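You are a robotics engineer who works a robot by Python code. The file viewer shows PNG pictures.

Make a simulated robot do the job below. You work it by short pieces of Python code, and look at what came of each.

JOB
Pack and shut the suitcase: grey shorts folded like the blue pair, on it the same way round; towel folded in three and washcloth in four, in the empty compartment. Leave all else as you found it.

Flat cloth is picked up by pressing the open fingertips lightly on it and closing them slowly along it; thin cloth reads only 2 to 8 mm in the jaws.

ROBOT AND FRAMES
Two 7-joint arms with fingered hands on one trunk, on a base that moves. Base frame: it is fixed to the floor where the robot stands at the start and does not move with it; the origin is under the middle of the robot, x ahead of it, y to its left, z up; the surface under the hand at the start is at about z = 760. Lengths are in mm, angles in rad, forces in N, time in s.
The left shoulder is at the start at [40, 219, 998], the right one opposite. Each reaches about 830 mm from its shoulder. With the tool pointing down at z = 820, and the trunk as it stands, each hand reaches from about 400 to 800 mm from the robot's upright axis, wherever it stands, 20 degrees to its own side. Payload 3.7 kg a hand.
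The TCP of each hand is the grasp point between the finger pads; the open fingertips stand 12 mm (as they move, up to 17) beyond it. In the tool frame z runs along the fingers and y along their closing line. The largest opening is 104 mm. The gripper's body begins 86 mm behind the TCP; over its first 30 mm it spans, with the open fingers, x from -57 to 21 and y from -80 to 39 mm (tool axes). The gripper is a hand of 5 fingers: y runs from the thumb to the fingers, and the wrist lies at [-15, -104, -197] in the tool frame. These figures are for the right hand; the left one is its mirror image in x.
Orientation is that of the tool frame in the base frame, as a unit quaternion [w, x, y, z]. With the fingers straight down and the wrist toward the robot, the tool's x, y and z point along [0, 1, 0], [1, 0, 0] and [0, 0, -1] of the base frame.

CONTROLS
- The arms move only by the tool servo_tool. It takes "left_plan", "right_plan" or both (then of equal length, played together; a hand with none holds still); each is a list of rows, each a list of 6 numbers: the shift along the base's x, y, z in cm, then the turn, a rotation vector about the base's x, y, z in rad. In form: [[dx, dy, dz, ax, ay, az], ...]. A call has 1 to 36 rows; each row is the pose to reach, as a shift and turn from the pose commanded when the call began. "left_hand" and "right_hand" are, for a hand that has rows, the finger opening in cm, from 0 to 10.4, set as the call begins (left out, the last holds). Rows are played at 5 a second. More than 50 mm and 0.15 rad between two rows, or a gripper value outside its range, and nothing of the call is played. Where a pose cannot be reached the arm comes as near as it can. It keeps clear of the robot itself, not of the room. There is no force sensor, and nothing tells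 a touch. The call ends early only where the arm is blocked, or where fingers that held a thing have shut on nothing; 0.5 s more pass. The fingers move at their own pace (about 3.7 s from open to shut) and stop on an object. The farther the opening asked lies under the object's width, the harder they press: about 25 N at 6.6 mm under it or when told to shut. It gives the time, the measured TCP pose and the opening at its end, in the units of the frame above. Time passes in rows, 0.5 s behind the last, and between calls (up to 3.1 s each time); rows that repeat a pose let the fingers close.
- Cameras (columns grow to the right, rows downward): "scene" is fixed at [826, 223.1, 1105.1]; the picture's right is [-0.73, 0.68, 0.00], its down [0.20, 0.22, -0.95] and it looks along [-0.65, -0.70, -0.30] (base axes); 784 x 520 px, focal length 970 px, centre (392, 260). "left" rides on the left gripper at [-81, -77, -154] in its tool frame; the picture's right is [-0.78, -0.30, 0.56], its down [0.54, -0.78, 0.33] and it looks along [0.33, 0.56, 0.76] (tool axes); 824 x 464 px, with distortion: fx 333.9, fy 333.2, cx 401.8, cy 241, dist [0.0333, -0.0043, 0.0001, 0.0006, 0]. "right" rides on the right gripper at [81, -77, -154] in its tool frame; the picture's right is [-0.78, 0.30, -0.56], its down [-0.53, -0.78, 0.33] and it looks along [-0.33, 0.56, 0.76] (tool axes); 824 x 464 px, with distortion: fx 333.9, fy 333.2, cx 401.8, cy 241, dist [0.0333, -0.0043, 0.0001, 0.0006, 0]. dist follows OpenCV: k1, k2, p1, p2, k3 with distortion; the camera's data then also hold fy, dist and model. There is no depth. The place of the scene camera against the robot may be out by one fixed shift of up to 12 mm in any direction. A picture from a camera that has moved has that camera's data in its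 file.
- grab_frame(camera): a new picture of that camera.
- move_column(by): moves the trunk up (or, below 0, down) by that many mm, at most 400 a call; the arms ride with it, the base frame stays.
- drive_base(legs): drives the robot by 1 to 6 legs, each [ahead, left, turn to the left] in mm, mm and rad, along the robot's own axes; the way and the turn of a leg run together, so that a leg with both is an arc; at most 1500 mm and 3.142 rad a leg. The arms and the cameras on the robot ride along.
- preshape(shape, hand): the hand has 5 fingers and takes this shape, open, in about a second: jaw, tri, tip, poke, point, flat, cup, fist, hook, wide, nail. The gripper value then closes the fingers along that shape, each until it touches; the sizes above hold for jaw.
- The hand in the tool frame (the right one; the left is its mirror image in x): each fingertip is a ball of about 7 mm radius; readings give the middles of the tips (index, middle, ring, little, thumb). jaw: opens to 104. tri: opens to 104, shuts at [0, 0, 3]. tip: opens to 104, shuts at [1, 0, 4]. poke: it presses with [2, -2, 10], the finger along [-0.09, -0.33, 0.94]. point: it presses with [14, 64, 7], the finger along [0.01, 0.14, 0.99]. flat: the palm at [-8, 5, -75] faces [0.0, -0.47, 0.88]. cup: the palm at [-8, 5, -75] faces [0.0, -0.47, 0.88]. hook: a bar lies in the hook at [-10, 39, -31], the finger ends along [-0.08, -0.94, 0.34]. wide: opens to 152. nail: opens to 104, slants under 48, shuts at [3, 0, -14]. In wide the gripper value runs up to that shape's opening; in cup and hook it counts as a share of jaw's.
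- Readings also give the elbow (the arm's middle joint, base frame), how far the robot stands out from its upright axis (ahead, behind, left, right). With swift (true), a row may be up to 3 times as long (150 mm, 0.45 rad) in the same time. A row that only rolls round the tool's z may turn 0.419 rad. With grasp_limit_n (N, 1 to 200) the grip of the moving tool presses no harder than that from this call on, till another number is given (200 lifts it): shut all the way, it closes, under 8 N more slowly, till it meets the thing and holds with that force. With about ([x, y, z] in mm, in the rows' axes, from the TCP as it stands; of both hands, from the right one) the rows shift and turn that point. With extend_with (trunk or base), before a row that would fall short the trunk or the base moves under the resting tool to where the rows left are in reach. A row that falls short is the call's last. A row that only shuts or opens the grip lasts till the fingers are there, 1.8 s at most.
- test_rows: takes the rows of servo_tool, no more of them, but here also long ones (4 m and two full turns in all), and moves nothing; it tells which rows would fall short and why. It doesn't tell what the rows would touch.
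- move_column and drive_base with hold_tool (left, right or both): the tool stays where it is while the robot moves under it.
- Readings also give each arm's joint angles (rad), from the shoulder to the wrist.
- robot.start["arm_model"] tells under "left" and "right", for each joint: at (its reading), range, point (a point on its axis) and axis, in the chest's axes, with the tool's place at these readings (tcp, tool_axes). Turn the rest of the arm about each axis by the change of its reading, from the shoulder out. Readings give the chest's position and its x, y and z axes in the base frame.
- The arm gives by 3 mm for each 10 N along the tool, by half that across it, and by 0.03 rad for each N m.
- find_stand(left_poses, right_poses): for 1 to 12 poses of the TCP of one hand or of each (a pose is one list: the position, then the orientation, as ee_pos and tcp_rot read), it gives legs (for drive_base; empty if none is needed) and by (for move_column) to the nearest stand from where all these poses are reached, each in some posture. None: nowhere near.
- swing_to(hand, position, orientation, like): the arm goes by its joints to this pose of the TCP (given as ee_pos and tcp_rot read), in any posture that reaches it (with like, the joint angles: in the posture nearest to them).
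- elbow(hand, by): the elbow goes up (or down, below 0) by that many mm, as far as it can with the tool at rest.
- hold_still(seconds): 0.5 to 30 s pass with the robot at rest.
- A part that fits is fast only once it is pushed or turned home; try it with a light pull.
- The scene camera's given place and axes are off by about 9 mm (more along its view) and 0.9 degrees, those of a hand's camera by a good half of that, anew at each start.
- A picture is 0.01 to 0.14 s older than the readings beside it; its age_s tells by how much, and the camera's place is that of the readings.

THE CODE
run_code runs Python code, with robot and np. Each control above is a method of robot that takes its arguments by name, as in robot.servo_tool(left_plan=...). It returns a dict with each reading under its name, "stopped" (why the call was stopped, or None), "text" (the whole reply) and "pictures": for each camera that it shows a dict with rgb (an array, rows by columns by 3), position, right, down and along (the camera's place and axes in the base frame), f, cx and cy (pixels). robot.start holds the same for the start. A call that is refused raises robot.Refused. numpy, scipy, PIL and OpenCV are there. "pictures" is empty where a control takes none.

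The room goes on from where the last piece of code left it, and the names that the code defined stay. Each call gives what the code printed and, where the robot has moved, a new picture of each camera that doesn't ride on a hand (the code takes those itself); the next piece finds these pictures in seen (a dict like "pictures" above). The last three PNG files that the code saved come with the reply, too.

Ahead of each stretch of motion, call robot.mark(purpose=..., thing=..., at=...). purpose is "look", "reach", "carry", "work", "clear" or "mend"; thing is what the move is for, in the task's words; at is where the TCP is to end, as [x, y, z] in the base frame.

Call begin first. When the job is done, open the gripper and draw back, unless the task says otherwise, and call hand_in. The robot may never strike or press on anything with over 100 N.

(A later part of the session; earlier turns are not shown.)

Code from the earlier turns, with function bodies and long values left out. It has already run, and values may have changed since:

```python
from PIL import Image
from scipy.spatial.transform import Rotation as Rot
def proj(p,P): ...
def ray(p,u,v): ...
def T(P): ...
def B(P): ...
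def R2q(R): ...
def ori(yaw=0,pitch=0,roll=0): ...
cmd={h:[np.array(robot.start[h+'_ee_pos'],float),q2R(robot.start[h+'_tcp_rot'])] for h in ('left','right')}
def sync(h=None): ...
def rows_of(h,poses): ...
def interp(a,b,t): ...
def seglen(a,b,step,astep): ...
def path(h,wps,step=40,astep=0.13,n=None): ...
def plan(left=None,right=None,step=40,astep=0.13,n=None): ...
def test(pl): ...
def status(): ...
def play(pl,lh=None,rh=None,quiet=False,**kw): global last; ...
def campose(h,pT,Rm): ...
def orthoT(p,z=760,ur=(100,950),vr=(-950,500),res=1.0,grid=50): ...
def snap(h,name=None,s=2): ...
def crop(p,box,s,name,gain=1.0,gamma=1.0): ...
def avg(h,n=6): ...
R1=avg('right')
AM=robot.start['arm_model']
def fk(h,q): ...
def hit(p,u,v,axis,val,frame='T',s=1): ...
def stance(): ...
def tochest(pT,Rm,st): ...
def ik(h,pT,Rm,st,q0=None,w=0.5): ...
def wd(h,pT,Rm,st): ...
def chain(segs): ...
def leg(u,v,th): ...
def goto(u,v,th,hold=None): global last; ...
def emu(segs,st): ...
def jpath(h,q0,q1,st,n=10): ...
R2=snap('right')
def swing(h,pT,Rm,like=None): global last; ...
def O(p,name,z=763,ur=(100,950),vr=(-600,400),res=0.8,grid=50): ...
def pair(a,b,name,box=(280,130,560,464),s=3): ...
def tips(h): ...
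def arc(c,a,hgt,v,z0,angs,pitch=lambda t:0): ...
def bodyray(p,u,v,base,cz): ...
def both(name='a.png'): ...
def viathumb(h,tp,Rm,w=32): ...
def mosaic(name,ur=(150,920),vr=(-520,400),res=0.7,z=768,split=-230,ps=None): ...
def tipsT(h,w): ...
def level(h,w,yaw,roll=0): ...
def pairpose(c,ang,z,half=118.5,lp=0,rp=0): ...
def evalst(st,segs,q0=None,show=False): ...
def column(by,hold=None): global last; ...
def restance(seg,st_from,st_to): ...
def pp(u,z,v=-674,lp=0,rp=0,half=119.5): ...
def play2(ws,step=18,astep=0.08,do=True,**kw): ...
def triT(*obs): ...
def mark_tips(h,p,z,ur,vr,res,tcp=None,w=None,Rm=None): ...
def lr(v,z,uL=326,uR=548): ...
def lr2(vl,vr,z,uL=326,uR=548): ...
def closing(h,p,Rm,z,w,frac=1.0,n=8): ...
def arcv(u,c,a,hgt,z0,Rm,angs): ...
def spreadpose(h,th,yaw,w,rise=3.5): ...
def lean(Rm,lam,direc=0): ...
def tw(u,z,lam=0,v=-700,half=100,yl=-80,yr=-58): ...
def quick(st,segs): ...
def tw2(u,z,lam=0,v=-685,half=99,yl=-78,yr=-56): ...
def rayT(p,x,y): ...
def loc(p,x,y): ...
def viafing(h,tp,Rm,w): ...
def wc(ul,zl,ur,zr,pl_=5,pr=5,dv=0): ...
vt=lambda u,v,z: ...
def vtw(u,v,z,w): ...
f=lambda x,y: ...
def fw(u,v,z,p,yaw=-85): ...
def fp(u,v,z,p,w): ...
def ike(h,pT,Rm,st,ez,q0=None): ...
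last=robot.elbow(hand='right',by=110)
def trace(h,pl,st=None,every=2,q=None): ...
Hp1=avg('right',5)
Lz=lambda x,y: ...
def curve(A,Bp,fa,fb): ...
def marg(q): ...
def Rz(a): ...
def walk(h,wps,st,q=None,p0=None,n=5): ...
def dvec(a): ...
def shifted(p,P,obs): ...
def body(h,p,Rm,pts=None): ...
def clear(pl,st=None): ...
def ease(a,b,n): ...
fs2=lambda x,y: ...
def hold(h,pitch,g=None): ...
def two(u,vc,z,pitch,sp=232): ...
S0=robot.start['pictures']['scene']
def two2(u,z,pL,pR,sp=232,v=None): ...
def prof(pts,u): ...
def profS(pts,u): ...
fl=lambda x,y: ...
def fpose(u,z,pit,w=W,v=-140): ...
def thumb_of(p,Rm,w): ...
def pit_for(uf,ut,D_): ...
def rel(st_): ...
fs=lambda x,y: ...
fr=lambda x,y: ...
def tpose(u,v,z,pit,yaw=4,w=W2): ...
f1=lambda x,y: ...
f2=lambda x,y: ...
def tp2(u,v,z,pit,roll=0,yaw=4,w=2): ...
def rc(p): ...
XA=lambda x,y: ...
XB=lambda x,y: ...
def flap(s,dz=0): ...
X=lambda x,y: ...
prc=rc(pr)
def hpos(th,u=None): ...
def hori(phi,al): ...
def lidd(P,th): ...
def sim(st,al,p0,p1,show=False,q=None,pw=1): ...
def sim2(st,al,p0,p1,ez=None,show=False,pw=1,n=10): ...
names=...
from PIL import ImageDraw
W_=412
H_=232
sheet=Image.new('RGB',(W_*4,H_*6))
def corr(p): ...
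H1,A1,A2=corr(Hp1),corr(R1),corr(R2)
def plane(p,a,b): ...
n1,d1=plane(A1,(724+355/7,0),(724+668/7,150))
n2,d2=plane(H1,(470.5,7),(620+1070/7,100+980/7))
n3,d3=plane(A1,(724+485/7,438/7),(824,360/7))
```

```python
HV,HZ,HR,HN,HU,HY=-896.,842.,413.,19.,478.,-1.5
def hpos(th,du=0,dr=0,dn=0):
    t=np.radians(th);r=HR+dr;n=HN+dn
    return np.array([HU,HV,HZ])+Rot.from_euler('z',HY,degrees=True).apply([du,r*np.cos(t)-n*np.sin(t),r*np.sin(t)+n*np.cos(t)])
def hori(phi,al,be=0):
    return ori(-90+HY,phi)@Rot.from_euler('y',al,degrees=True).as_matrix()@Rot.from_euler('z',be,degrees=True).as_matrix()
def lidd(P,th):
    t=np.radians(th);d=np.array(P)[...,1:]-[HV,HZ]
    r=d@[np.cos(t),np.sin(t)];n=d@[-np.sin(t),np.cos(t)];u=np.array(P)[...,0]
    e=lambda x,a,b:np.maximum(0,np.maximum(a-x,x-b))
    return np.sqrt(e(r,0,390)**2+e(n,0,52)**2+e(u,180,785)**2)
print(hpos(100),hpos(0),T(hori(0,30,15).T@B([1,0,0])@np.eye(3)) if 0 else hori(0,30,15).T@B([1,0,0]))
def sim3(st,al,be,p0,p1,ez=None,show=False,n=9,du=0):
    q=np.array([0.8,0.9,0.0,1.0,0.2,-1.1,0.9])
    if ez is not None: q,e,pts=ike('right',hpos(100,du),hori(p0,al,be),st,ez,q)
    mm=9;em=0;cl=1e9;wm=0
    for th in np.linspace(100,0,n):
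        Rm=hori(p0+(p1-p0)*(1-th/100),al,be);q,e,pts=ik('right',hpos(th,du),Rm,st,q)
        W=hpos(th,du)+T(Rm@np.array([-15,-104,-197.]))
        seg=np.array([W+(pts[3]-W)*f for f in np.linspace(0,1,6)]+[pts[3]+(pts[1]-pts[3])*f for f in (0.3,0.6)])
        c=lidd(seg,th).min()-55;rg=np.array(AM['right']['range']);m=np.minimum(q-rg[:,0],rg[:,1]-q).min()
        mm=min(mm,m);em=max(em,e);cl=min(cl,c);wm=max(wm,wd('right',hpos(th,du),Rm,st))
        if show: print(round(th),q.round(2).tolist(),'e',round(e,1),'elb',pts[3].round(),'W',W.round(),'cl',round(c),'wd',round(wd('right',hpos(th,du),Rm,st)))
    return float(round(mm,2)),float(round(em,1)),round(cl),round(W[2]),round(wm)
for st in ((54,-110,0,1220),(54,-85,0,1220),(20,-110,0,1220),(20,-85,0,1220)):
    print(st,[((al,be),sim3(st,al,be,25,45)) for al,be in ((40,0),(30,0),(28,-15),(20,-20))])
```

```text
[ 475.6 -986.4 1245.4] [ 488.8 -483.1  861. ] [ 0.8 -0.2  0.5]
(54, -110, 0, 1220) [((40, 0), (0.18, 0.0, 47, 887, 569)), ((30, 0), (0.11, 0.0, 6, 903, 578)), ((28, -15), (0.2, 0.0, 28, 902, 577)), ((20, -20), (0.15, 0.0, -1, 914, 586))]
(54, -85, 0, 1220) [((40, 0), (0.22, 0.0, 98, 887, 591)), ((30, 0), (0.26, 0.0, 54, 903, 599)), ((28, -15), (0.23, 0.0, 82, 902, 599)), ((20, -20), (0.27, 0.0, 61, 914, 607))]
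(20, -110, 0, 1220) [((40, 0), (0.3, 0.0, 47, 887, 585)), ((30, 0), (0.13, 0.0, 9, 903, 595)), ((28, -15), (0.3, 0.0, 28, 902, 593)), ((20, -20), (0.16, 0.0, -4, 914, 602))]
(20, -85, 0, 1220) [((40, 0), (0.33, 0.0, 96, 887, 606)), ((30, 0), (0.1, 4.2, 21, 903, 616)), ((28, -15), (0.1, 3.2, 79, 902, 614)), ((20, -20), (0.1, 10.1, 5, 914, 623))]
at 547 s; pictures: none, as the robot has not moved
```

```python
st=(56,-92,0,1222)
print(sim3(st,32,-6,28,45,show=True))
G=hori(28,32,-6);PRE=np.array([440,-905,1300.])
robot.mark(purpose='reach',thing="suitcase lid's handle",at=B(PRE).tolist())
column(152)
goto(56,-92,0)
```

```text
100 [1.16, 1.2, 0.02, 0.74, 0.26, -0.84, 0.6] e 0.0 elb [ 208. -605. 1197.] W [ 354. -821. 1333.] cl 123 wd 583
88 [0.71, 1.07, 0.43, 1.32, 0.11, -1.17, 0.71] e 0.0 elb [ 203. -592. 1127.] W [ 356. -729. 1337.] cl 129 wd 506
75 [0.55, 0.94, 0.5, 1.71, -0.01, -1.39, 0.79] e 0.0 elb [ 204. -571. 1080.] W [ 358. -636. 1321.] cl 125 wd 430
62 [0.44, 0.81, 0.43, 2.01, -0.16, -1.55, 0.88] e 0.0 elb [ 202. -545. 1039.] W [ 361. -548. 1286.] cl 114 wd 362
50 [0.32, 0.68, 0.29, 2.21, -0.37, -1.63, 0.98] e 0.0 elb [ 191. -513.  999.] W [ 363. -469. 1233.] cl 102 wd 311
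38 [0.19, 0.56, 0.08, 2.29, -0.64, -1.64, 1.13] e 0.0 elb [ 165. -478.  963.] W [ 365. -401. 1165.] cl 88 wd 290
25 [0.05, 0.46, -0.12, 2.22, -0.91, -1.59, 1.34] e 0.0 elb [ 130. -448.  939.] W [ 366. -349. 1083.] cl 66 wd 307
12 [-0.04, 0.39, -0.28, 2.03, -1.11, -1.55, 1.6] e 0.0 elb [ 103. -426.  928.] W [ 367. -315.  993.] cl 60 wd 355
0 [-0.06, 0.34, -0.37, 1.74, -1.24, -1.51, 1.89] e 0.0 elb [  96. -409.  922.] W [ 367. -299.  897.] cl 69 wd 424
(0.23, 0.0, 60, 897, 583)
left T [604.   32.1 981. ] err [0. 0. 0.] ang 0.000 w 44.4 q [1.68, 0.77, -2.0, 1.1, -0.52, 1.13, 1.62] elb [ 329.8  224.3 1239.2]
right T [ 635.2 -745.8 1056.5] err [0. 0. 0.] ang 0.000 w 63.2 q [0.9, 1.11, -0.45, 1.25, 1.13, -1.11, -0.02] elb [ 220.  -701.3 1142.9]
t 549.7 stopped None base [-4.8, -212.9, -0.283] chest [-4.2, -211.5, 1221.5]
stance [  53.7  -89.9    0.1 1221.4] hands moved {'left': array([  0.9, 116.4,   0.5]), 'right': array([  2.6, 116.7,   2.1])} None
left T [604.9 148.5 981.5] err [0. 0. 0.] ang 0.000 w 44.4 q [1.68, 0.77, -1.99, 1.1, -0.52, 1.13, 1.62] elb [ 329.9  338.9 1238.9]
right T [ 637.9 -629.1 1058.6] err [0. 0. 0.] ang 0.000 w 63.2 q [0.89, 1.11, -0.45, 1.25, 1.13, -1.1, -0.02] elb [ 221.7 -587.5 1142.1]
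t 551.6 stopped None base [26.7, -101.3, -0.279] chest [28.6, -100.5, 1221.4]
at 552 s; pictures: scene
```

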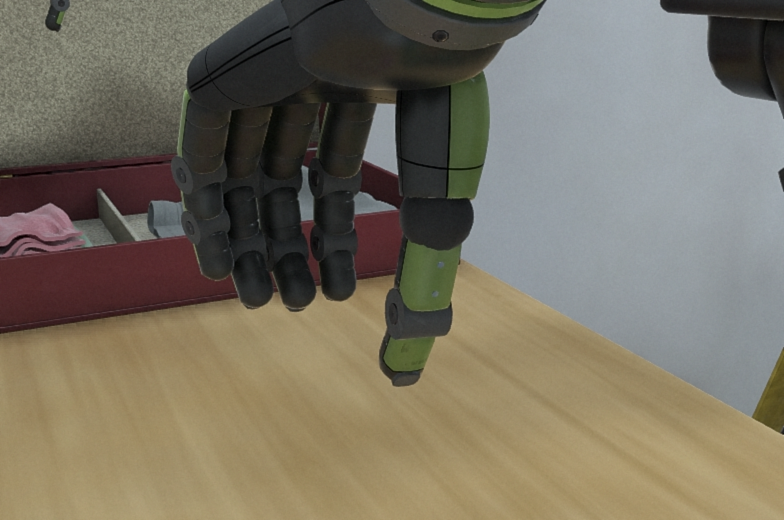

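```python
LT=(np.array([400,90,1005.]),ori(-88,25))
Rw=[(PRE,G)]
N=14
pl={'right':ease(tuple(cmd['right']),(B(PRE),G),N+4),'left':ease(tuple(cmd['left']),(B(LT[0]),LT[1]),N+4)}
print(max(np.linalg.norm(a[0]-b[0]) for a,b in zip(pl['right'],pl['right'][1:])),max(np.linalg.norm(Rot.from_matrix(a[1]@b[1].T).as_rotvec()) for a,b in zip(pl['right'],pl['right'][1:])))
o=trace('right',pl,every=3);o=trace('left',pl,every=6);test(pl)
print([round(min(lidd(c,100)-r for c,r in body('right',p,Rm))) for p,Rm in pl['right']])
```

```text
36.17115258265779 0.11679842674392725
0 [0.89, 1.1, -0.45, 1.24, 1.13, -1.1, -0.02] 0.0 elb [ 223. -586. 1143.] tcp [ 636. -631. 1060.]
3 [0.8, 1.22, -0.39, 1.34, 1.11, -1.04, 0.15] 0.0 elb [ 191. -602. 1155.] tcp [ 615. -661. 1087.]
6 [0.62, 1.47, -0.32, 1.44, 1.1, -0.9, 0.5] 0.0 elb [ 132. -622. 1203.] tcp [ 573. -720. 1138.]
9 [0.63, 1.75, -0.49, 1.47, 1.04, -0.75, 0.95] 0.0 elb [  80. -621. 1271.] tcp [ 522. -791. 1200.]
12 [0.69, 1.82, -0.5, 1.4, 0.91, -0.83, 1.2] 0.0 elb [  65. -617. 1287.] tcp [ 475. -856. 1257.]
15 [0.67, 1.8, -0.38, 1.3, 0.82, -0.92, 1.28] 0.0 elb [  69. -617. 1285.] tcp [ 446. -897. 1293.]
17 [0.65, 1.79, -0.34, 1.27, 0.79, -0.94, 1.29] 0.0 elb [  71. -618. 1284.] tcp [ 440. -905. 1300.]
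0 [1.67, 0.77, -1.99, 1.1, -0.52, 1.13, 1.62] 0.0 elb [ 332.  340. 1238.] tcp [603. 148. 982.]
6 [1.71, 0.98, -2.0, 1.47, -0.52, 0.99, 1.66] 0.0 elb [ 284.  385. 1240.] tcp [537. 129. 989.]
12 [1.72, 1.25, -2.01, 1.91, -0.53, 0.83, 1.67] 0.0 elb [ 210.  426. 1230.] tcp [ 437.  100. 1001.]
17 [1.71, 1.34, -2.01, 2.04, -0.52, 0.78, 1.65] 0.0 elb [ 183.  436. 1225.] tcp [ 400.   90. 1005.]
every row is in reach
left fingertips at the last pose, as now bent (base frame): [[396.0, -50.0, 1014.0], [412.0, -55.0, 1015.0], [429.0, -58.0, 1018.0], [443.0, -58.0, 1029.0], [415.0, 1.0, 990.0]]
right fingertips at the last pose, as now bent (base frame): [[171.0, -1027.0, 1319.0], [156.0, -1028.0, 1312.0], [139.0, -1027.0, 1308.0], [120.0, -1025.0, 1312.0], [180.0, -959.0, 1275.0]]
[251, 246, 238, 227, 212, 196, 179, 160, 142, 124, 107, 95, 87, 78, 73, 71, 71, 71]
at 552 s; pictures: scene
```

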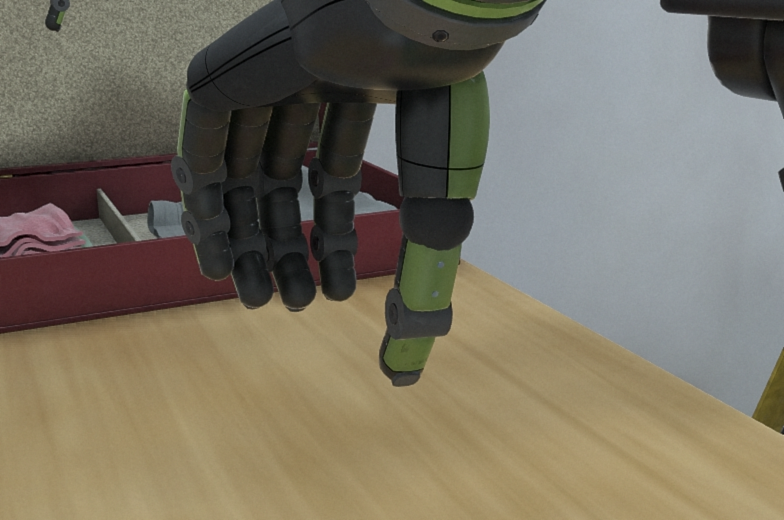

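```python
robot.mark(purpose='reach',thing="suitcase lid's handle",at=B(hpos(100)).tolist())
play(pl,rh=40)
P1=rc(avg('right',5));ps=avg('scene',4);pL=avg('left',4)
crop(P1,(0,0,824,464),1.8,'r.png',1.2);crop(pL,(0,0,824,464),1.8,'l.png',1.2);crop(ps,(0,60,520,400),2.7,'s.png',1.1)
print(T(P1['position']),tips('right'))
```

```text
left T [ 399.4   89.8 1005.2] err [-0.6 -0.2  0.2] ang 0.005 w 44.4 q [1.67, 1.34, -1.97, 2.04, -0.54, 0.79, 1.66] elb [ 179.4  434.9 1223. ]
right T [ 439.7 -905.9 1298.4] err [-0.3 -0.9 -1.6] ang 0.006 w 41.2 q [0.58, 1.85, -0.36, 1.28, 0.84, -0.89, 1.34] elb [  65.1 -615.1 1300. ]
t 556.3 stopped None base [26.6, -101.5, -0.279] chest [25.6, -101.4, 1221.5]
[ 421.1 -748.4 1403.3] [[ 448.3 -929.1 1311.6]
 [ 434.3 -933.9 1304.4]
 [ 417.9 -938.9 1301.7]
 [ 399.6 -939.2 1305.2]
 [ 439.1 -883.1 1281.5]]
at 556 s; pictures: scene, r.png, l.png, s.png
```

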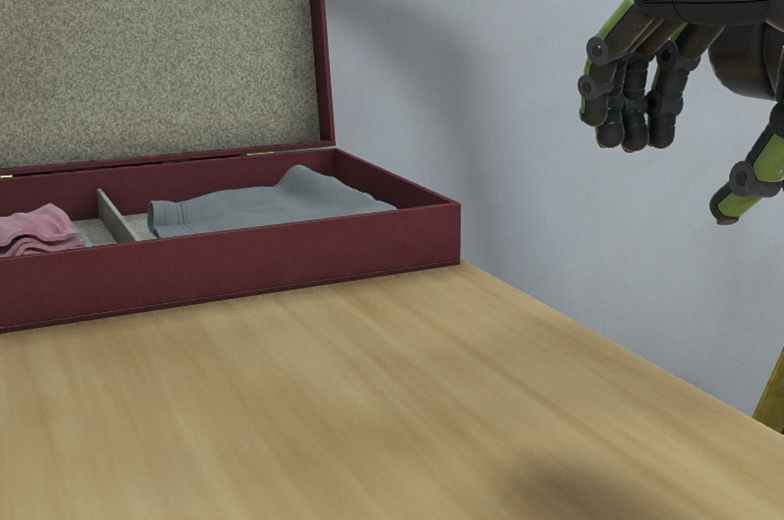

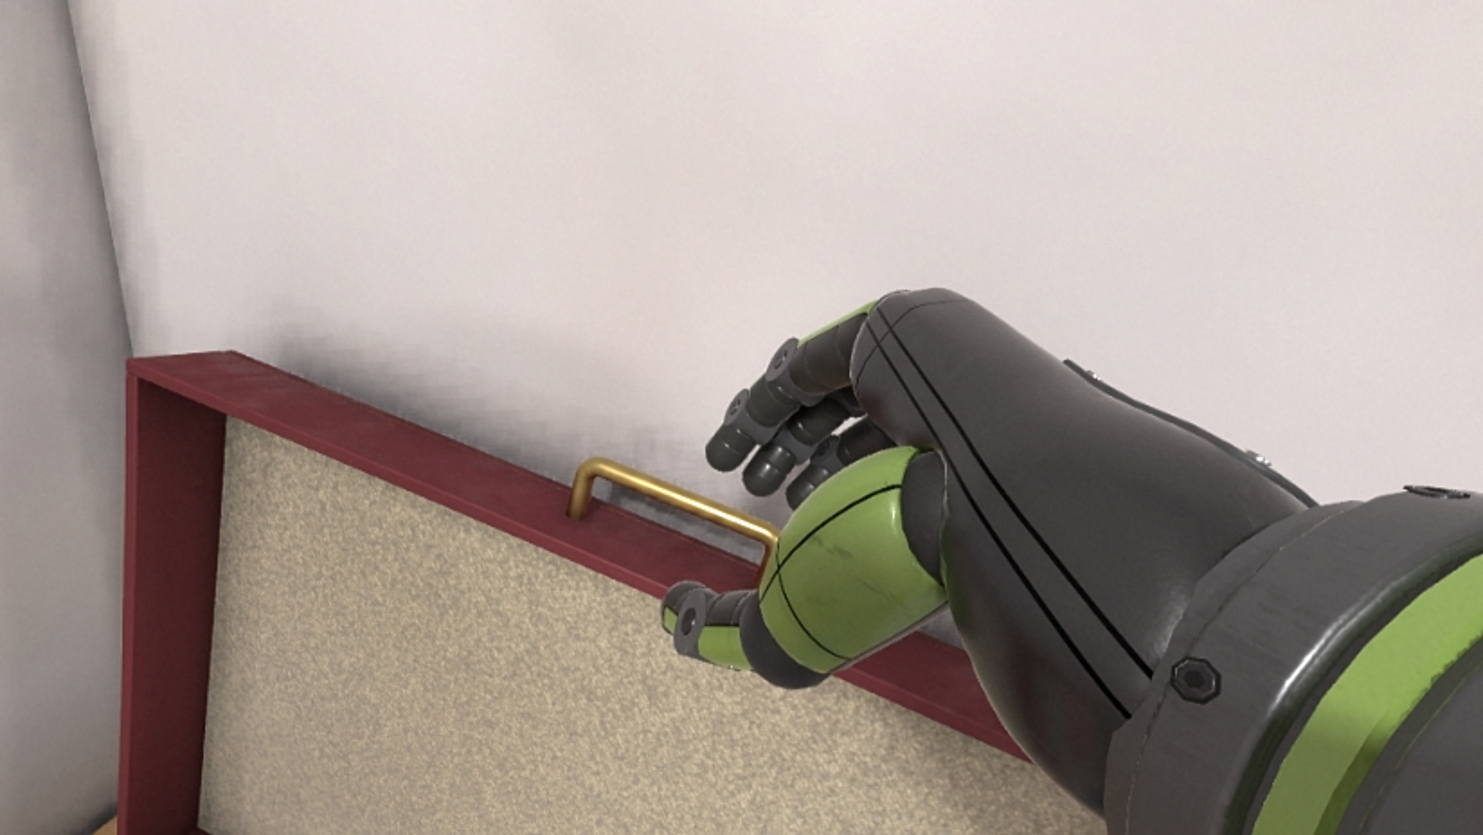

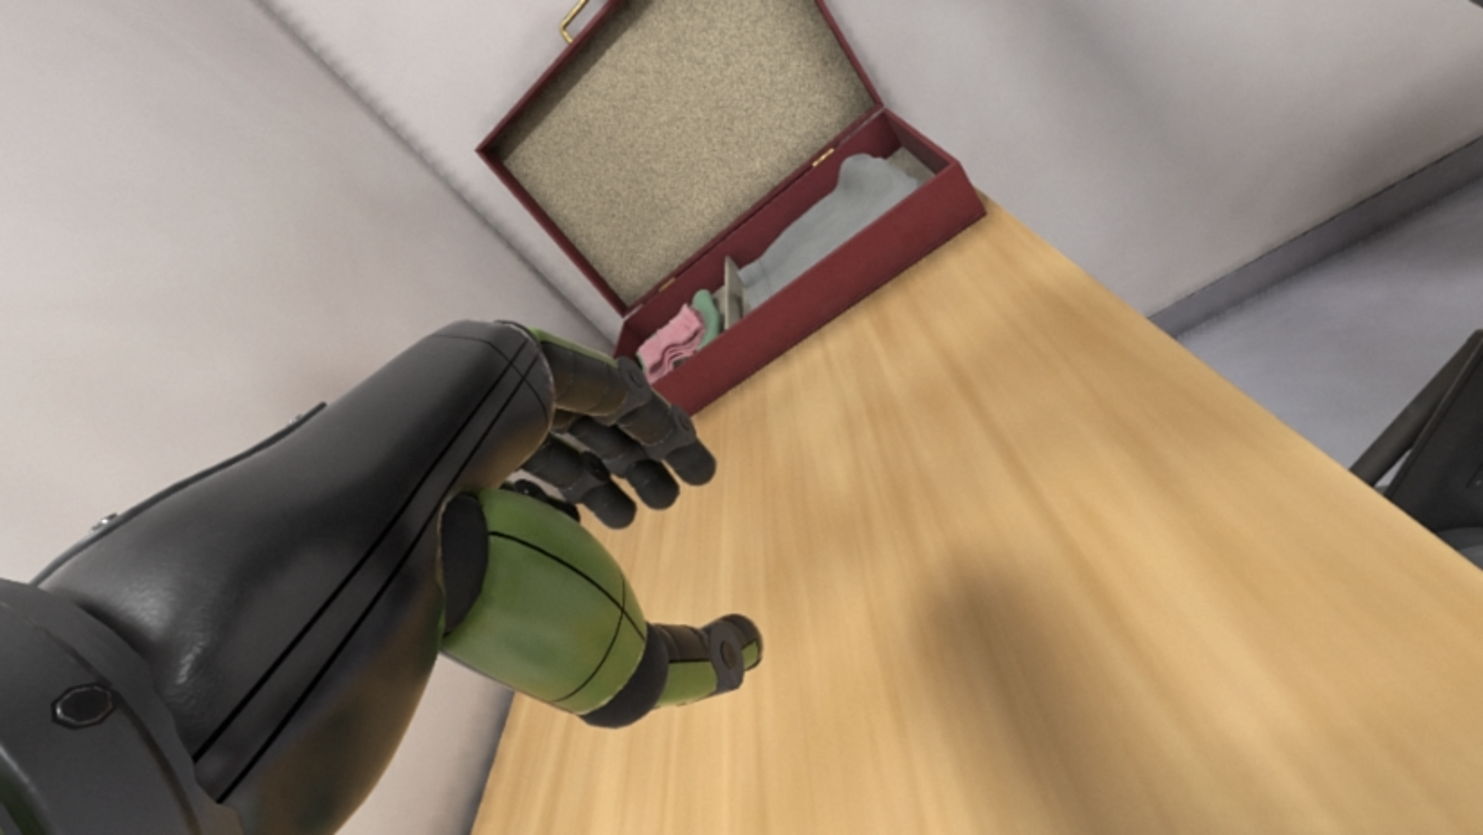

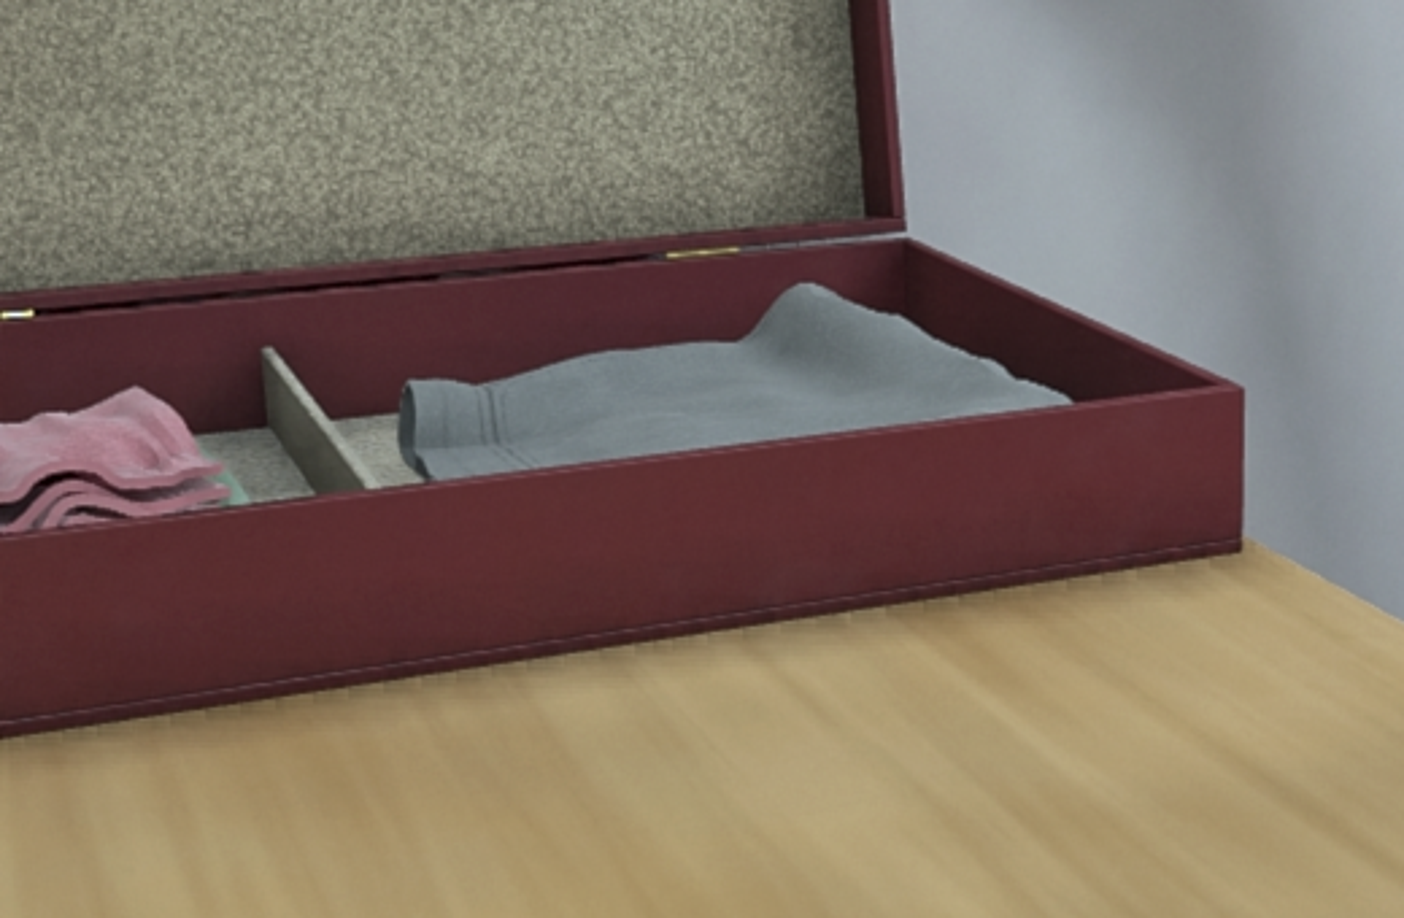

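```python
crop(P1,(290,220,470,350),8,'r.png',1.2)
X=lambda x,y:(x/1.8,y/1.8)
print('far corner of bar',triT((P1,*X(592,466)),(H1,620+368/7,100+320/7)))
print('near corner of bar',triT((P1,*X(775,538)),(H1,620+868/7,100+700/7)))
print('lid corner',triT((P1,*X(127,359)),(H1,470.5,7)))
print('lid corner +left',triT((P1,*X(127,359)),(pL,*X(475,150))))
print('handle +left',triT((P1,*X(592,466)),(pL,*X(562,27))))
for u in (765,770,775):print('back corner',hit(P1,*X(232,350),0,u),'front',hit(P1,*X(127,359),0,u))
print('room corner',[hit(P1,*X(100,180),0,u).round().tolist() for u in (870,880,890)],[hit(P1,*X(66,0),0,u).round().tolist() for u in (870,880,890)])
n1,d1=plane(P1,X(66,0),X(131,350));n2,d2=plane(H1,(636/1.7,0),(333/1.7,470/1.7))
print('corner line',[np.linalg.solve([n1[:2],n2[:2]],[d1-n1[2]*z,d2-n2[2]*z]) for z in (900,1250)])
```

```text
far corner of bar (array([ 517.9, -989. , 1247.8]), [array([0.9, 1.3]), array([-0.3, -1.3])])
near corner of bar (array([ 423.1, -988.2, 1248.2]), [array([0.4, 0.6]), array([-0.3, -0.5])])
lid corner (array([ 771.2, -967.2, 1221. ]), [array([2.3, 1.5]), array([ 0.1, -2.5])])
lid corner +left (array([ 797.8, -980.4, 1212.2]), [array([-2.6, -2.2]), array([0.8, 0.1])])
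handle +left (array([  534.6, -1005.4,  1239.4]), [array([-8.3, -4.4]), array([ 2.5, -1.4])])
back corner [  765.  -1013.7  1218.5] front [ 765.  -961.8 1226.2]
back corner [  770.  -1017.6  1215.8] front [ 770.  -964.9 1223.6]
back corner [  775.  -1021.5  1213.1] front [ 775.  -968.  1221.1]
room corner [[870.0, -1030.0, 1286.0], [880.0, -1037.0, 1284.0], [890.0, -1043.0, 1281.0]] [[870.0, -1031.0, 1376.0], [880.0, -1037.0, 1376.0], [890.0, -1043.0, 1375.0]]
corner line [array([  878.5, -1034.6]), array([  884.1, -1039.1])]
at 556 s; pictures: r.png
```

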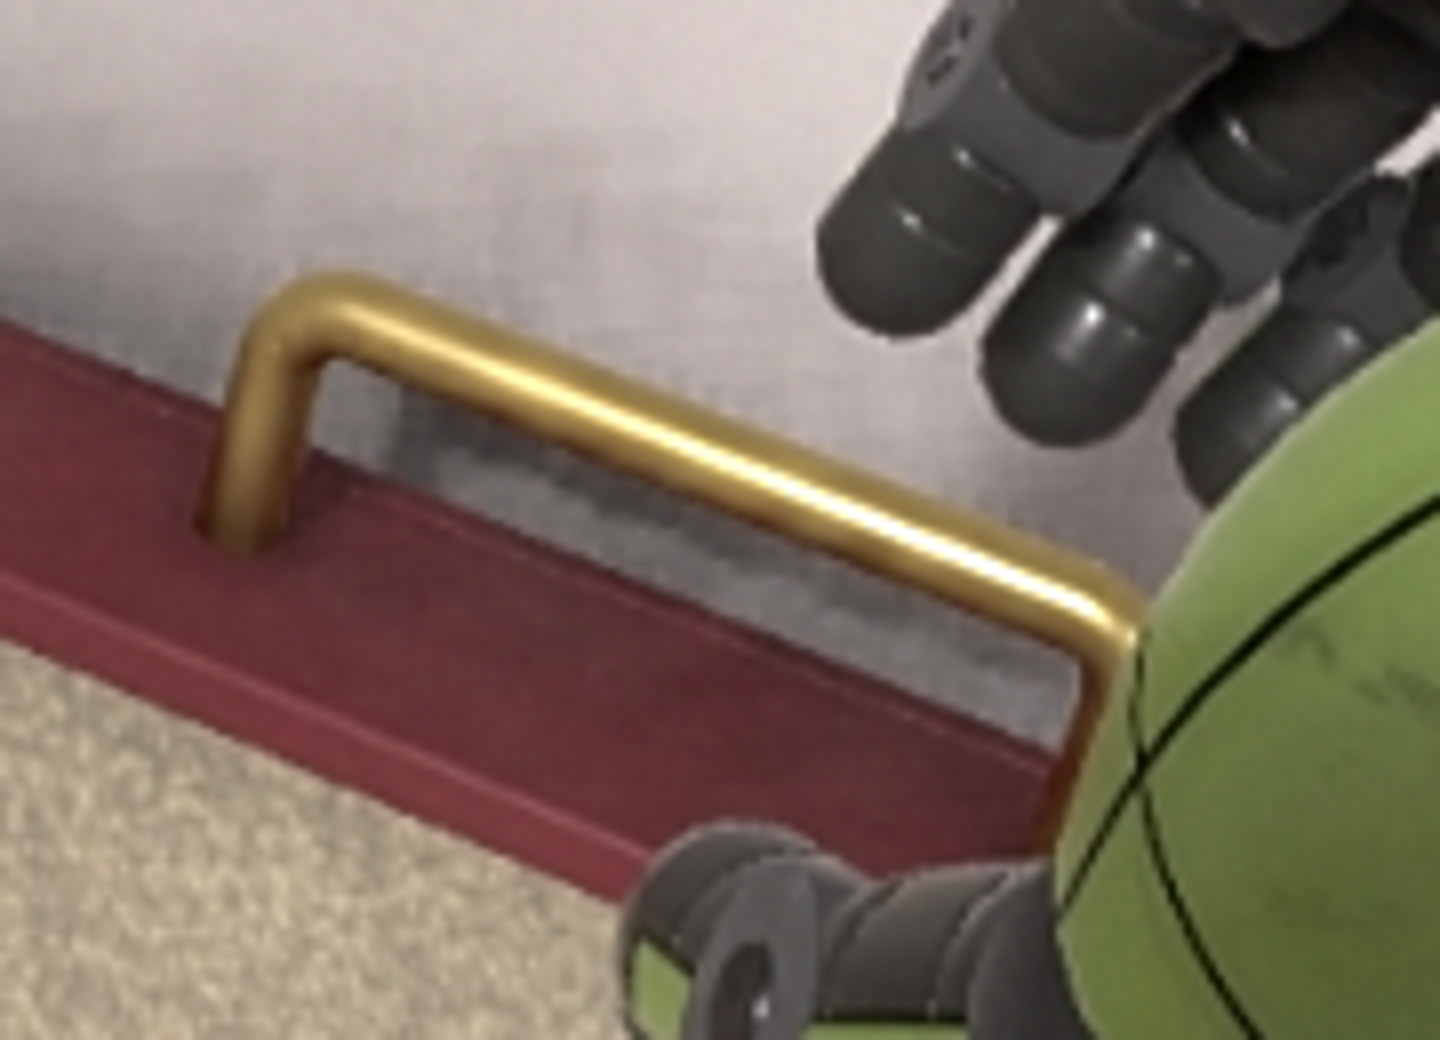

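```python
Xc=lambda x,y:(290+x/8,220+y/8)
print('leg base',[hit(P1,*Xc(245,512),0,u).round(1).tolist() for u in (518,520,522)],'leg top',[hit(P1,*Xc(292,305),0,u).round(1).tolist() for u in (518,520,522)])
print('bar pts',[hit(P1,*Xc(*q),2,1248).round(1).tolist() for q in ((400,337),(700,458),(1050,602))])
print('skirting',hit(pL,1180/1.8,335/1.8,2,0),hit(pL,1480/1.8,172/1.8,2,0))
BAR=np.array([476,-988.5,1248.])
d=BAR[1:]-[HV,HZ];t=np.radians(100);HR=d@[np.cos(t),np.sin(t)];HN=d@[-np.sin(t),np.cos(t)];HU=478.4;print(HR,HN,hpos(100),hpos(0))
AL,BE=32,-6
def arc(ths,p0=30,p1=45): return [(B(hpos(th)),hori(p0+(p1-p0)*(1-th/100),AL,BE)) for th in ths]
ap=plan(right=[(hpos(100)-T(hori(30,AL,BE)[:,2])*35,hori(30,AL,BE)),(hpos(100),hori(30,AL,BE))],step=30)['right']
full={'right':ap+arc(np.linspace(100,0,21)[1:])}
def rep(o,poses):
    for i,((q,pts),(p,Rm)) in enumerate(zip(o,poses)):
        th=min(100,100-5*(i-len(ap)+1))
        W=T(p+Rm@np.array([-15,-104,-197.]));seg=np.array([W+(pts[3]-W)*f for f in np.linspace(0,1,6)]+[pts[3]+(pts[1]-pts[3])*f for f in (0.3,0.6)])
        print(round(lidd(seg,th).min()-55),end=' ')
    print()
o=trace('right',full,every=3);rep(o,full['right']);test(full)
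q,e,pts=ike('right',T(cmd['right'][0]),cmd['right'][1],stance(),1130);print(q,pts[3])
o=trace('right',full,every=3,q=q);rep(o,full['right'])
```

```text
leg base [[518.0, -978.8, 1227.9], [520.0, -983.5, 1224.3], [522.0, -988.3, 1220.6]] leg top [[518.0, -981.1, 1253.6], [520.0, -985.9, 1250.5], [522.0, -990.7, 1247.4]]
bar pts [[509.3, -991.7, 1248.0], [472.7, -990.7, 1248.0], [431.9, -989.1, 1248.0]]
skirting [ -90.2 -990.4    0. ] [-606.2 -998.5    0. ]
415.8944041571475 20.593557020855545 [ 476.  -988.5 1248. ] [ 489.3 -480.2  862.6]
0 [0.43, 1.8, -0.22, 1.15, 0.83, -0.82, 1.28] 0.0 elb [  84. -617. 1292.] tcp [ 447. -930. 1290.]
3 [-0.41, 1.89, 0.14, 0.72, 1.16, -0.45, 1.28] 0.0 elb [ 153. -607. 1310.] tcp [ 476. -988. 1248.]
6 [0.32, 1.9, -0.38, 1.4, 0.65, -0.84, 1.74] 0.0 elb [  81. -609. 1321.] tcp [ 479. -880. 1258.]
9 [0.4, 1.96, -0.45, 1.83, 0.51, -1.16, 2.0] 0.0 elb [  67. -604. 1333.] tcp [ 482. -773. 1240.]
12 [0.22, 1.82, -0.26, 2.13, 0.35, -1.56, 2.1] 0.0 elb [  97. -616. 1299.] tcp [ 484. -674. 1194.]
15 [0.4, 1.27, -0.44, 2.27, -0.15, -1.92, 1.79] 0.0 elb [ 151. -608. 1137.] tcp [ 486. -591. 1125.]
18 [0.33, 0.97, -0.64, 2.22, -0.56, -2.0, 1.77] 0.0 elb [ 171. -562. 1050.] tcp [ 488. -528. 1036.]
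21 [0.26, 0.78, -0.83, 1.98, -0.79, -1.96, 1.94] 0.0 elb [ 168. -521. 1000.] tcp [ 489. -490.  934.]
23 [0.23, 0.67, -0.9, 1.74, -0.86, -1.9, 2.1] 0.0 elb [ 164. -493.  975.] tcp [ 489. -480.  863.]
195 169 144 122 124 127 129 132 134 137 131 118 100 41 4 -19 -36 -44 -46 -44 -32 -15 6 29 
every row is in reach
right fingertips at the last pose, as now bent (base frame): [[340.0, -617.0, 881.0], [324.0, -620.0, 876.0], [307.0, -621.0, 874.0], [290.0, -615.0, 878.0], [341.0, -581.0, 839.0]]
[ 3.   1.6 -2.3  1.3  0.6 -1.1  1. ] [ 106.2 -624.6 1218.6]
0 [2.91, 1.58, -2.31, 1.15, 0.61, -0.99, 1.04] 0.0 elb [ 110. -624. 1231.] tcp [ 447. -930. 1290.]
3 [2.52, 1.37, -2.43, 0.72, 0.93, -0.57, 1.14] 0.0 elb [ 150. -615. 1277.] tcp [ 476. -988. 1248.]
6 [2.72, 1.64, -2.27, 1.4, 0.43, -1.05, 1.3] 0.0 elb [ 103. -625. 1212.] tcp [ 479. -880. 1258.]
9 [2.7, 1.72, -2.29, 1.83, 0.28, -1.37, 1.48] 0.0 elb [  93. -623. 1189.] tcp [ 482. -773. 1240.]
12 [2.6, 1.64, -2.44, 2.13, 0.18, -1.64, 1.79] 0.0 elb [ 102. -624. 1207.] tcp [ 484. -674. 1194.]
15 [2.3, 1.33, -2.55, 2.27, 0.21, -1.91, 2.3] 0.0 elb [ 170. -612. 1269.] tcp [ 486. -591. 1125.]
18 [1.96, 1.01, -2.56, 2.23, 0.32, -2.0, 2.72] 17.0 elb [ 264. -570. 1275.] tcp [ 488. -528. 1036.]
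21 [1.64, 0.72, -2.56, 2.01, 0.45, -2.0, 2.99] 27.9 elb [ 339. -508. 1225.] tcp [ 489. -490.  934.]
23 [1.34, 0.66, -2.42, 1.77, 0.34, -2.0, 2.99] 29.3 elb [ 343. -491. 1151.] tcp [ 489. -480.  863.]
195 169 144 122 124 127 129 128 114 93 70 51 41 47 55 77 94 104 112 116 119 121 117 114
at 556 s; pictures: scene
```

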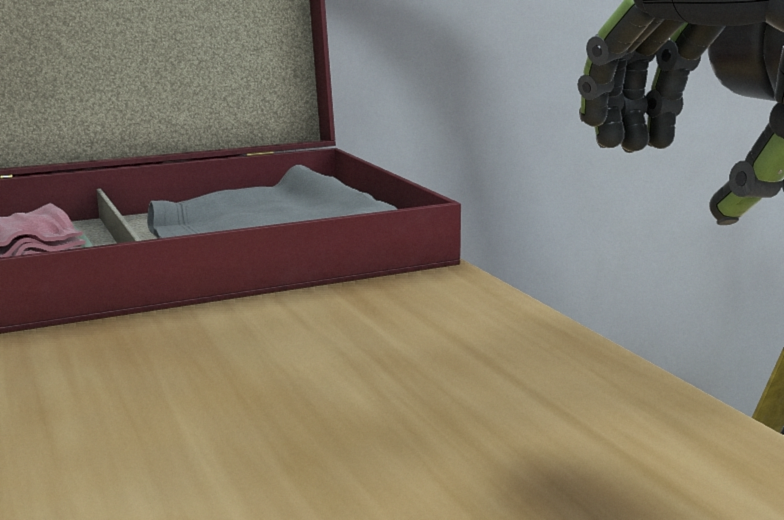

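```python
q=np.array(last['right_joint angles']);Q={}
for ez in range(1290,1040,-10):
    q,e,pts=ike('right',T(cmd['right'][0]),cmd['right'][1],stance(),ez,q);Q[ez]=q
    if ez%40==0: print(ez,q.round(2),pts[3].round(),round(e,1))
for ez in (1180,1140,1100):
    print('start',ez);o=trace('right',full,every=6,q=Q[ez]);rep(o,full['right'])
```

```text
1280 [ 0.7  1.8 -0.3  1.3  0.8 -0.9  1.3] [  73. -619. 1280.] 0.0
1240 [ 1.3  1.6 -0.7  1.3  0.7 -1.1  1.1] [  92. -624. 1240.] 0.0
1200 [ 3.   1.6 -2.3  1.3  0.6 -1.1  1. ] [ 106. -625. 1219.] 0.1
1160 [ 3.   1.6 -2.3  1.3  0.6 -1.1  1. ] [ 106. -625. 1219.] 0.3
1120 [ 3.   1.6 -2.3  1.3  0.6 -1.1  1. ] [ 106. -625. 1218.] 0.5
1080 [ 3.   1.6 -2.3  1.3  0.6 -1.1  1. ] [ 106. -625. 1218.] 0.7
start 1180
0 [2.91, 1.58, -2.31, 1.15, 0.61, -0.99, 1.04] 0.0 elb [ 110. -624. 1231.] tcp [ 447. -930. 1290.]
6 [2.73, 1.64, -2.27, 1.4, 0.43, -1.05, 1.3] 0.0 elb [ 103. -625. 1212.] tcp [ 479. -880. 1258.]
12 [2.6, 1.64, -2.44, 2.13, 0.18, -1.64, 1.79] 0.0 elb [ 102. -624. 1207.] tcp [ 484. -674. 1194.]
18 [1.96, 1.01, -2.56, 2.23, 0.32, -2.0, 2.72] 17.0 elb [ 264. -570. 1275.] tcp [ 488. -528. 1036.]
23 [1.34, 0.66, -2.42, 1.77, 0.34, -2.0, 2.99] 29.3 elb [ 343. -491. 1151.] tcp [ 489. -480.  863.]
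195 169 144 122 124 127 129 128 114 93 70 51 41 47 55 77 94 104 112 116 119 121 117 114 
start 1140
0 [2.91, 1.58, -2.31, 1.15, 0.61, -0.99, 1.04] 0.0 elb [ 110. -624. 1231.] tcp [ 447. -930. 1290.]
6 [2.72, 1.64, -2.27, 1.4, 0.43, -1.05, 1.3] 0.0 elb [ 103. -625. 1212.] tcp [ 479. -880. 1258.]
12 [2.6, 1.64, -2.44, 2.13, 0.18, -1.64, 1.79] 0.0 elb [ 102. -624. 1207.] tcp [ 484. -674. 1194.]
18 [1.96, 1.01, -2.56, 2.23, 0.32, -2.0, 2.72] 17.0 elb [ 264. -570. 1275.] tcp [ 488. -528. 1036.]
23 [1.34, 0.66, -2.42, 1.77, 0.34, -2.0, 2.99] 29.3 elb [ 343. -491. 1151.] tcp [ 489. -480.  863.]
195 169 144 122 124 127 129 128 114 93 70 51 41 47 55 77 94 104 112 116 119 121 117 114 
start 1100
0 [2.91, 1.58, -2.31, 1.15, 0.61, -0.99, 1.04] 0.0 elb [ 110. -624. 1231.] tcp [ 447. -930. 1290.]
6 [2.72, 1.64, -2.27, 1.4, 0.43, -1.05, 1.3] 0.0 elb [ 103. -625. 1212.] tcp [ 479. -880. 1258.]
12 [2.6, 1.64, -2.44, 2.13, 0.18, -1.64, 1.79] 0.0 elb [ 102. -624. 1208.] tcp [ 484. -674. 1194.]
18 [1.96, 1.01, -2.56, 2.23, 0.32, -2.0, 2.72] 17.0 elb [ 264. -570. 1275.] tcp [ 488. -528. 1036.]
23 [1.34, 0.66, -2.42, 1.77, 0.34, -2.0, 2.99] 29.3 elb [ 343. -491. 1151.] tcp [ 489. -480.  863.]
195 169 144 122 124 127 129 128 114 93 70 51 41 47 55 77 94 104 112 116 119 121 117 114
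at 556 s; pictures: none, as the robot has not moved
```

```python
st=stance();q0=np.array(last['right_joint angles'])
_,_,Rc_,c_=tochest(PRE,G,st)
def fkT(q):
    a,b,pts=fk('right',q);return T(Rc_@a+c_),Rc_@b,T(pts@Rc_.T+c_)
print(fkT(q0)[0])
G=hori(33,AL,BE)
for tgt in (np.array([452,-945,1288.]),np.array([456,-962,1280.])):
  for ez in (1170,1140):
    qt,e,pts=ike('right',tgt,G,st,ez,np.array([0.9,1.15,0.2,1.0,0.25,-1.0,0.7]))
    print(tgt,ez,qt.round(2),round(e,1),pts[3].round())
    print('  path',[fkT(q0+(qt-q0)*s)[0].round().tolist() for s in (0.2,0.4,0.6,0.8)])
    ap=[(B(hpos(100)),G)];full={'right':ap+arc(np.linspace(100,0,21)[1:],33,45)}
    o=trace('right',full,every=10,q=qt);rep(o,full['right'])
```

```text
[ 438.1 -903.6 1302.4]
[ 452. -945. 1288.] 1170 [ 0.8  1.2  0.3  1.1  0.2 -1.   0.7] 0.0 [ 179. -609. 1170.]
  path [[451.0, -906.0, 1317.0], [457.0, -913.0, 1326.0], [456.0, -924.0, 1325.0], [454.0, -935.0, 1313.0]]
0 [1.08, 1.17, 0.14, 0.77, 0.18, -0.78, 0.57] 0.0 elb [ 209. -600. 1184.] tcp [ 476. -988. 1248.]
10 [0.32, 0.68, 0.28, 2.2, -0.41, -1.6, 0.97] 0.0 elb [ 188. -510.  997.] tcp [ 485. -645. 1174.]
20 [-0.06, 0.32, -0.35, 1.74, -1.26, -1.48, 1.87] 0.0 elb [  94. -400.  919.] tcp [ 489. -480.  863.]
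120 123 125 128 129 127 124 120 115 110 106 100 95 90 81 73 67 66 70 75 77 
[ 452. -945. 1288.] 1140 [ 1.   1.   0.5  1.1  0.  -1.1  0.4] 0.1 [ 234. -584. 1157.]
  path [[454.0, -905.0, 1330.0], [456.0, -913.0, 1348.0], [451.0, -927.0, 1349.0], [447.0, -940.0, 1329.0]]
0 [1.16, 1.05, 0.4, 0.77, -0.01, -0.79, 0.37] 0.0 elb [ 240. -586. 1179.] tcp [ 476. -988. 1248.]
10 [0.44, 0.38, 0.41, 2.2, -0.54, -1.44, 0.67] 0.0 elb [ 235. -432.  967.] tcp [ 485. -645. 1174.]
20 [-0.12, 0.05, -0.09, 1.74, -1.47, -1.2, 1.81] 0.0 elb [  75. -323.  906.] tcp [ 489. -480.  863.]
120 123 125 128 131 133 133 133 133 133 135 137 139 142 143 144 144 143 142 142 139 
[ 456. -962. 1280.] 1170 [ 1.   1.2  0.3  1.   0.2 -1.   0.5] 0.0 [ 204. -601. 1170.]
  path [[448.0, -913.0, 1323.0], [449.0, -927.0, 1334.0], [447.0, -942.0, 1331.0], [448.0, -955.0, 1313.0]]
0 [1.1, 1.13, 0.23, 0.77, 0.12, -0.78, 0.51] 0.0 elb [ 219. -596. 1181.] tcp [ 476. -988. 1248.]
10 [0.35, 0.58, 0.32, 2.2, -0.45, -1.55, 0.87] 0.0 elb [ 202. -487.  984.] tcp [ 485. -645. 1174.]
20 [-0.09, 0.24, -0.26, 1.74, -1.33, -1.4, 1.85] 0.0 elb [  86. -378.  913.] tcp [ 489. -480.  863.]
120 123 125 128 131 129 127 125 122 119 117 115 113 110 106 98 92 89 91 95 95 
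[ 456. -962. 1280.] 1140 [ 1.1  1.1  0.5  1.   0.  -1.   0.4] 0.1 [ 233. -587. 1166.]
  path [[449.0, -912.0, 1332.0], [448.0, -927.0, 1349.0], [442.0, -944.0, 1346.0], [442.0, -958.0, 1322.0]]
0 [1.15, 1.05, 0.39, 0.77, 0.0, -0.79, 0.38] 0.0 elb [ 239. -586. 1179.] tcp [ 476. -988. 1248.]
10 [0.43, 0.39, 0.4, 2.2, -0.53, -1.45, 0.68] 0.0 elb [ 233. -436.  968.] tcp [ 485. -645. 1174.]
20 [-0.12, 0.07, -0.1, 1.74, -1.46, -1.21, 1.82] 0.0 elb [  76. -327.  906.] tcp [ 489. -480.  863.]
120 123 125 128 131 133 133 132 132 133 134 136 138 140 141 142 142 140 139 139 136
at 556 s; pictures: none, as the robot has not moved
```

```python
tgt=np.array([452,-945,1288.])
qt,e,pts=ike('right',tgt,G,st,1166,np.array([0.9,1.15,0.2,1.0,0.25,-1.0,0.7]));print(qt.round(2).tolist(),pts[3])
robot.mark(purpose='reach',thing="suitcase lid's handle",at=B(hpos(100)).tolist())
swing('right',tgt,G,like=qt)
P2=rc(avg('right',5));crop(P2,(0,0,824,464),1.8,'r.png',1.2);crop(P2,(300,200,500,350),7,'r2.png',1.2)
print(tips('right'),T(P2['position']))
print([((np.array(proj(P2,B(hpos(100,du))))-[300,200])*7).round() for du in (42,0,-53)])
```

```text
[0.85, 1.2, 0.32, 1.11, 0.2, -1.03, 0.62] [ 188.  -605.2 1166. ]
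left T [ 399.5   89.8 1005.2] err [-0.5 -0.2  0.2] ang 0.005 w 44.4 q [1.67, 1.34, -1.97, 2.04, -0.54, 0.79, 1.66] elb [ 179.5  434.8 1224. ]
right T [ 452.4 -945.  1287.7] err [0. 0. 0.] ang 0.000 w 41.2 q [0.47, 1.71, -0.17, 1.12, 0.69, -0.8, 1.24] elb [  93.4 -622.5 1269.2]
t 557.4 stopped None base [26.6, -101.5, -0.279] chest [25.6, -102.1, 1222.0]
[[ 461.  -967.  1302.8]
 [ 447.  -972.4 1296. ]
 [ 430.6 -977.6 1293.7]
 [ 412.4 -977.7 1297.1]
 [ 451.9 -923.7 1269. ]] [ 432.9 -779.6 1379. ]
[array([139., 566.]), array([492., 711.]), array([969., 909.])]
at 557 s; pictures: scene, r.png, r2.png
```

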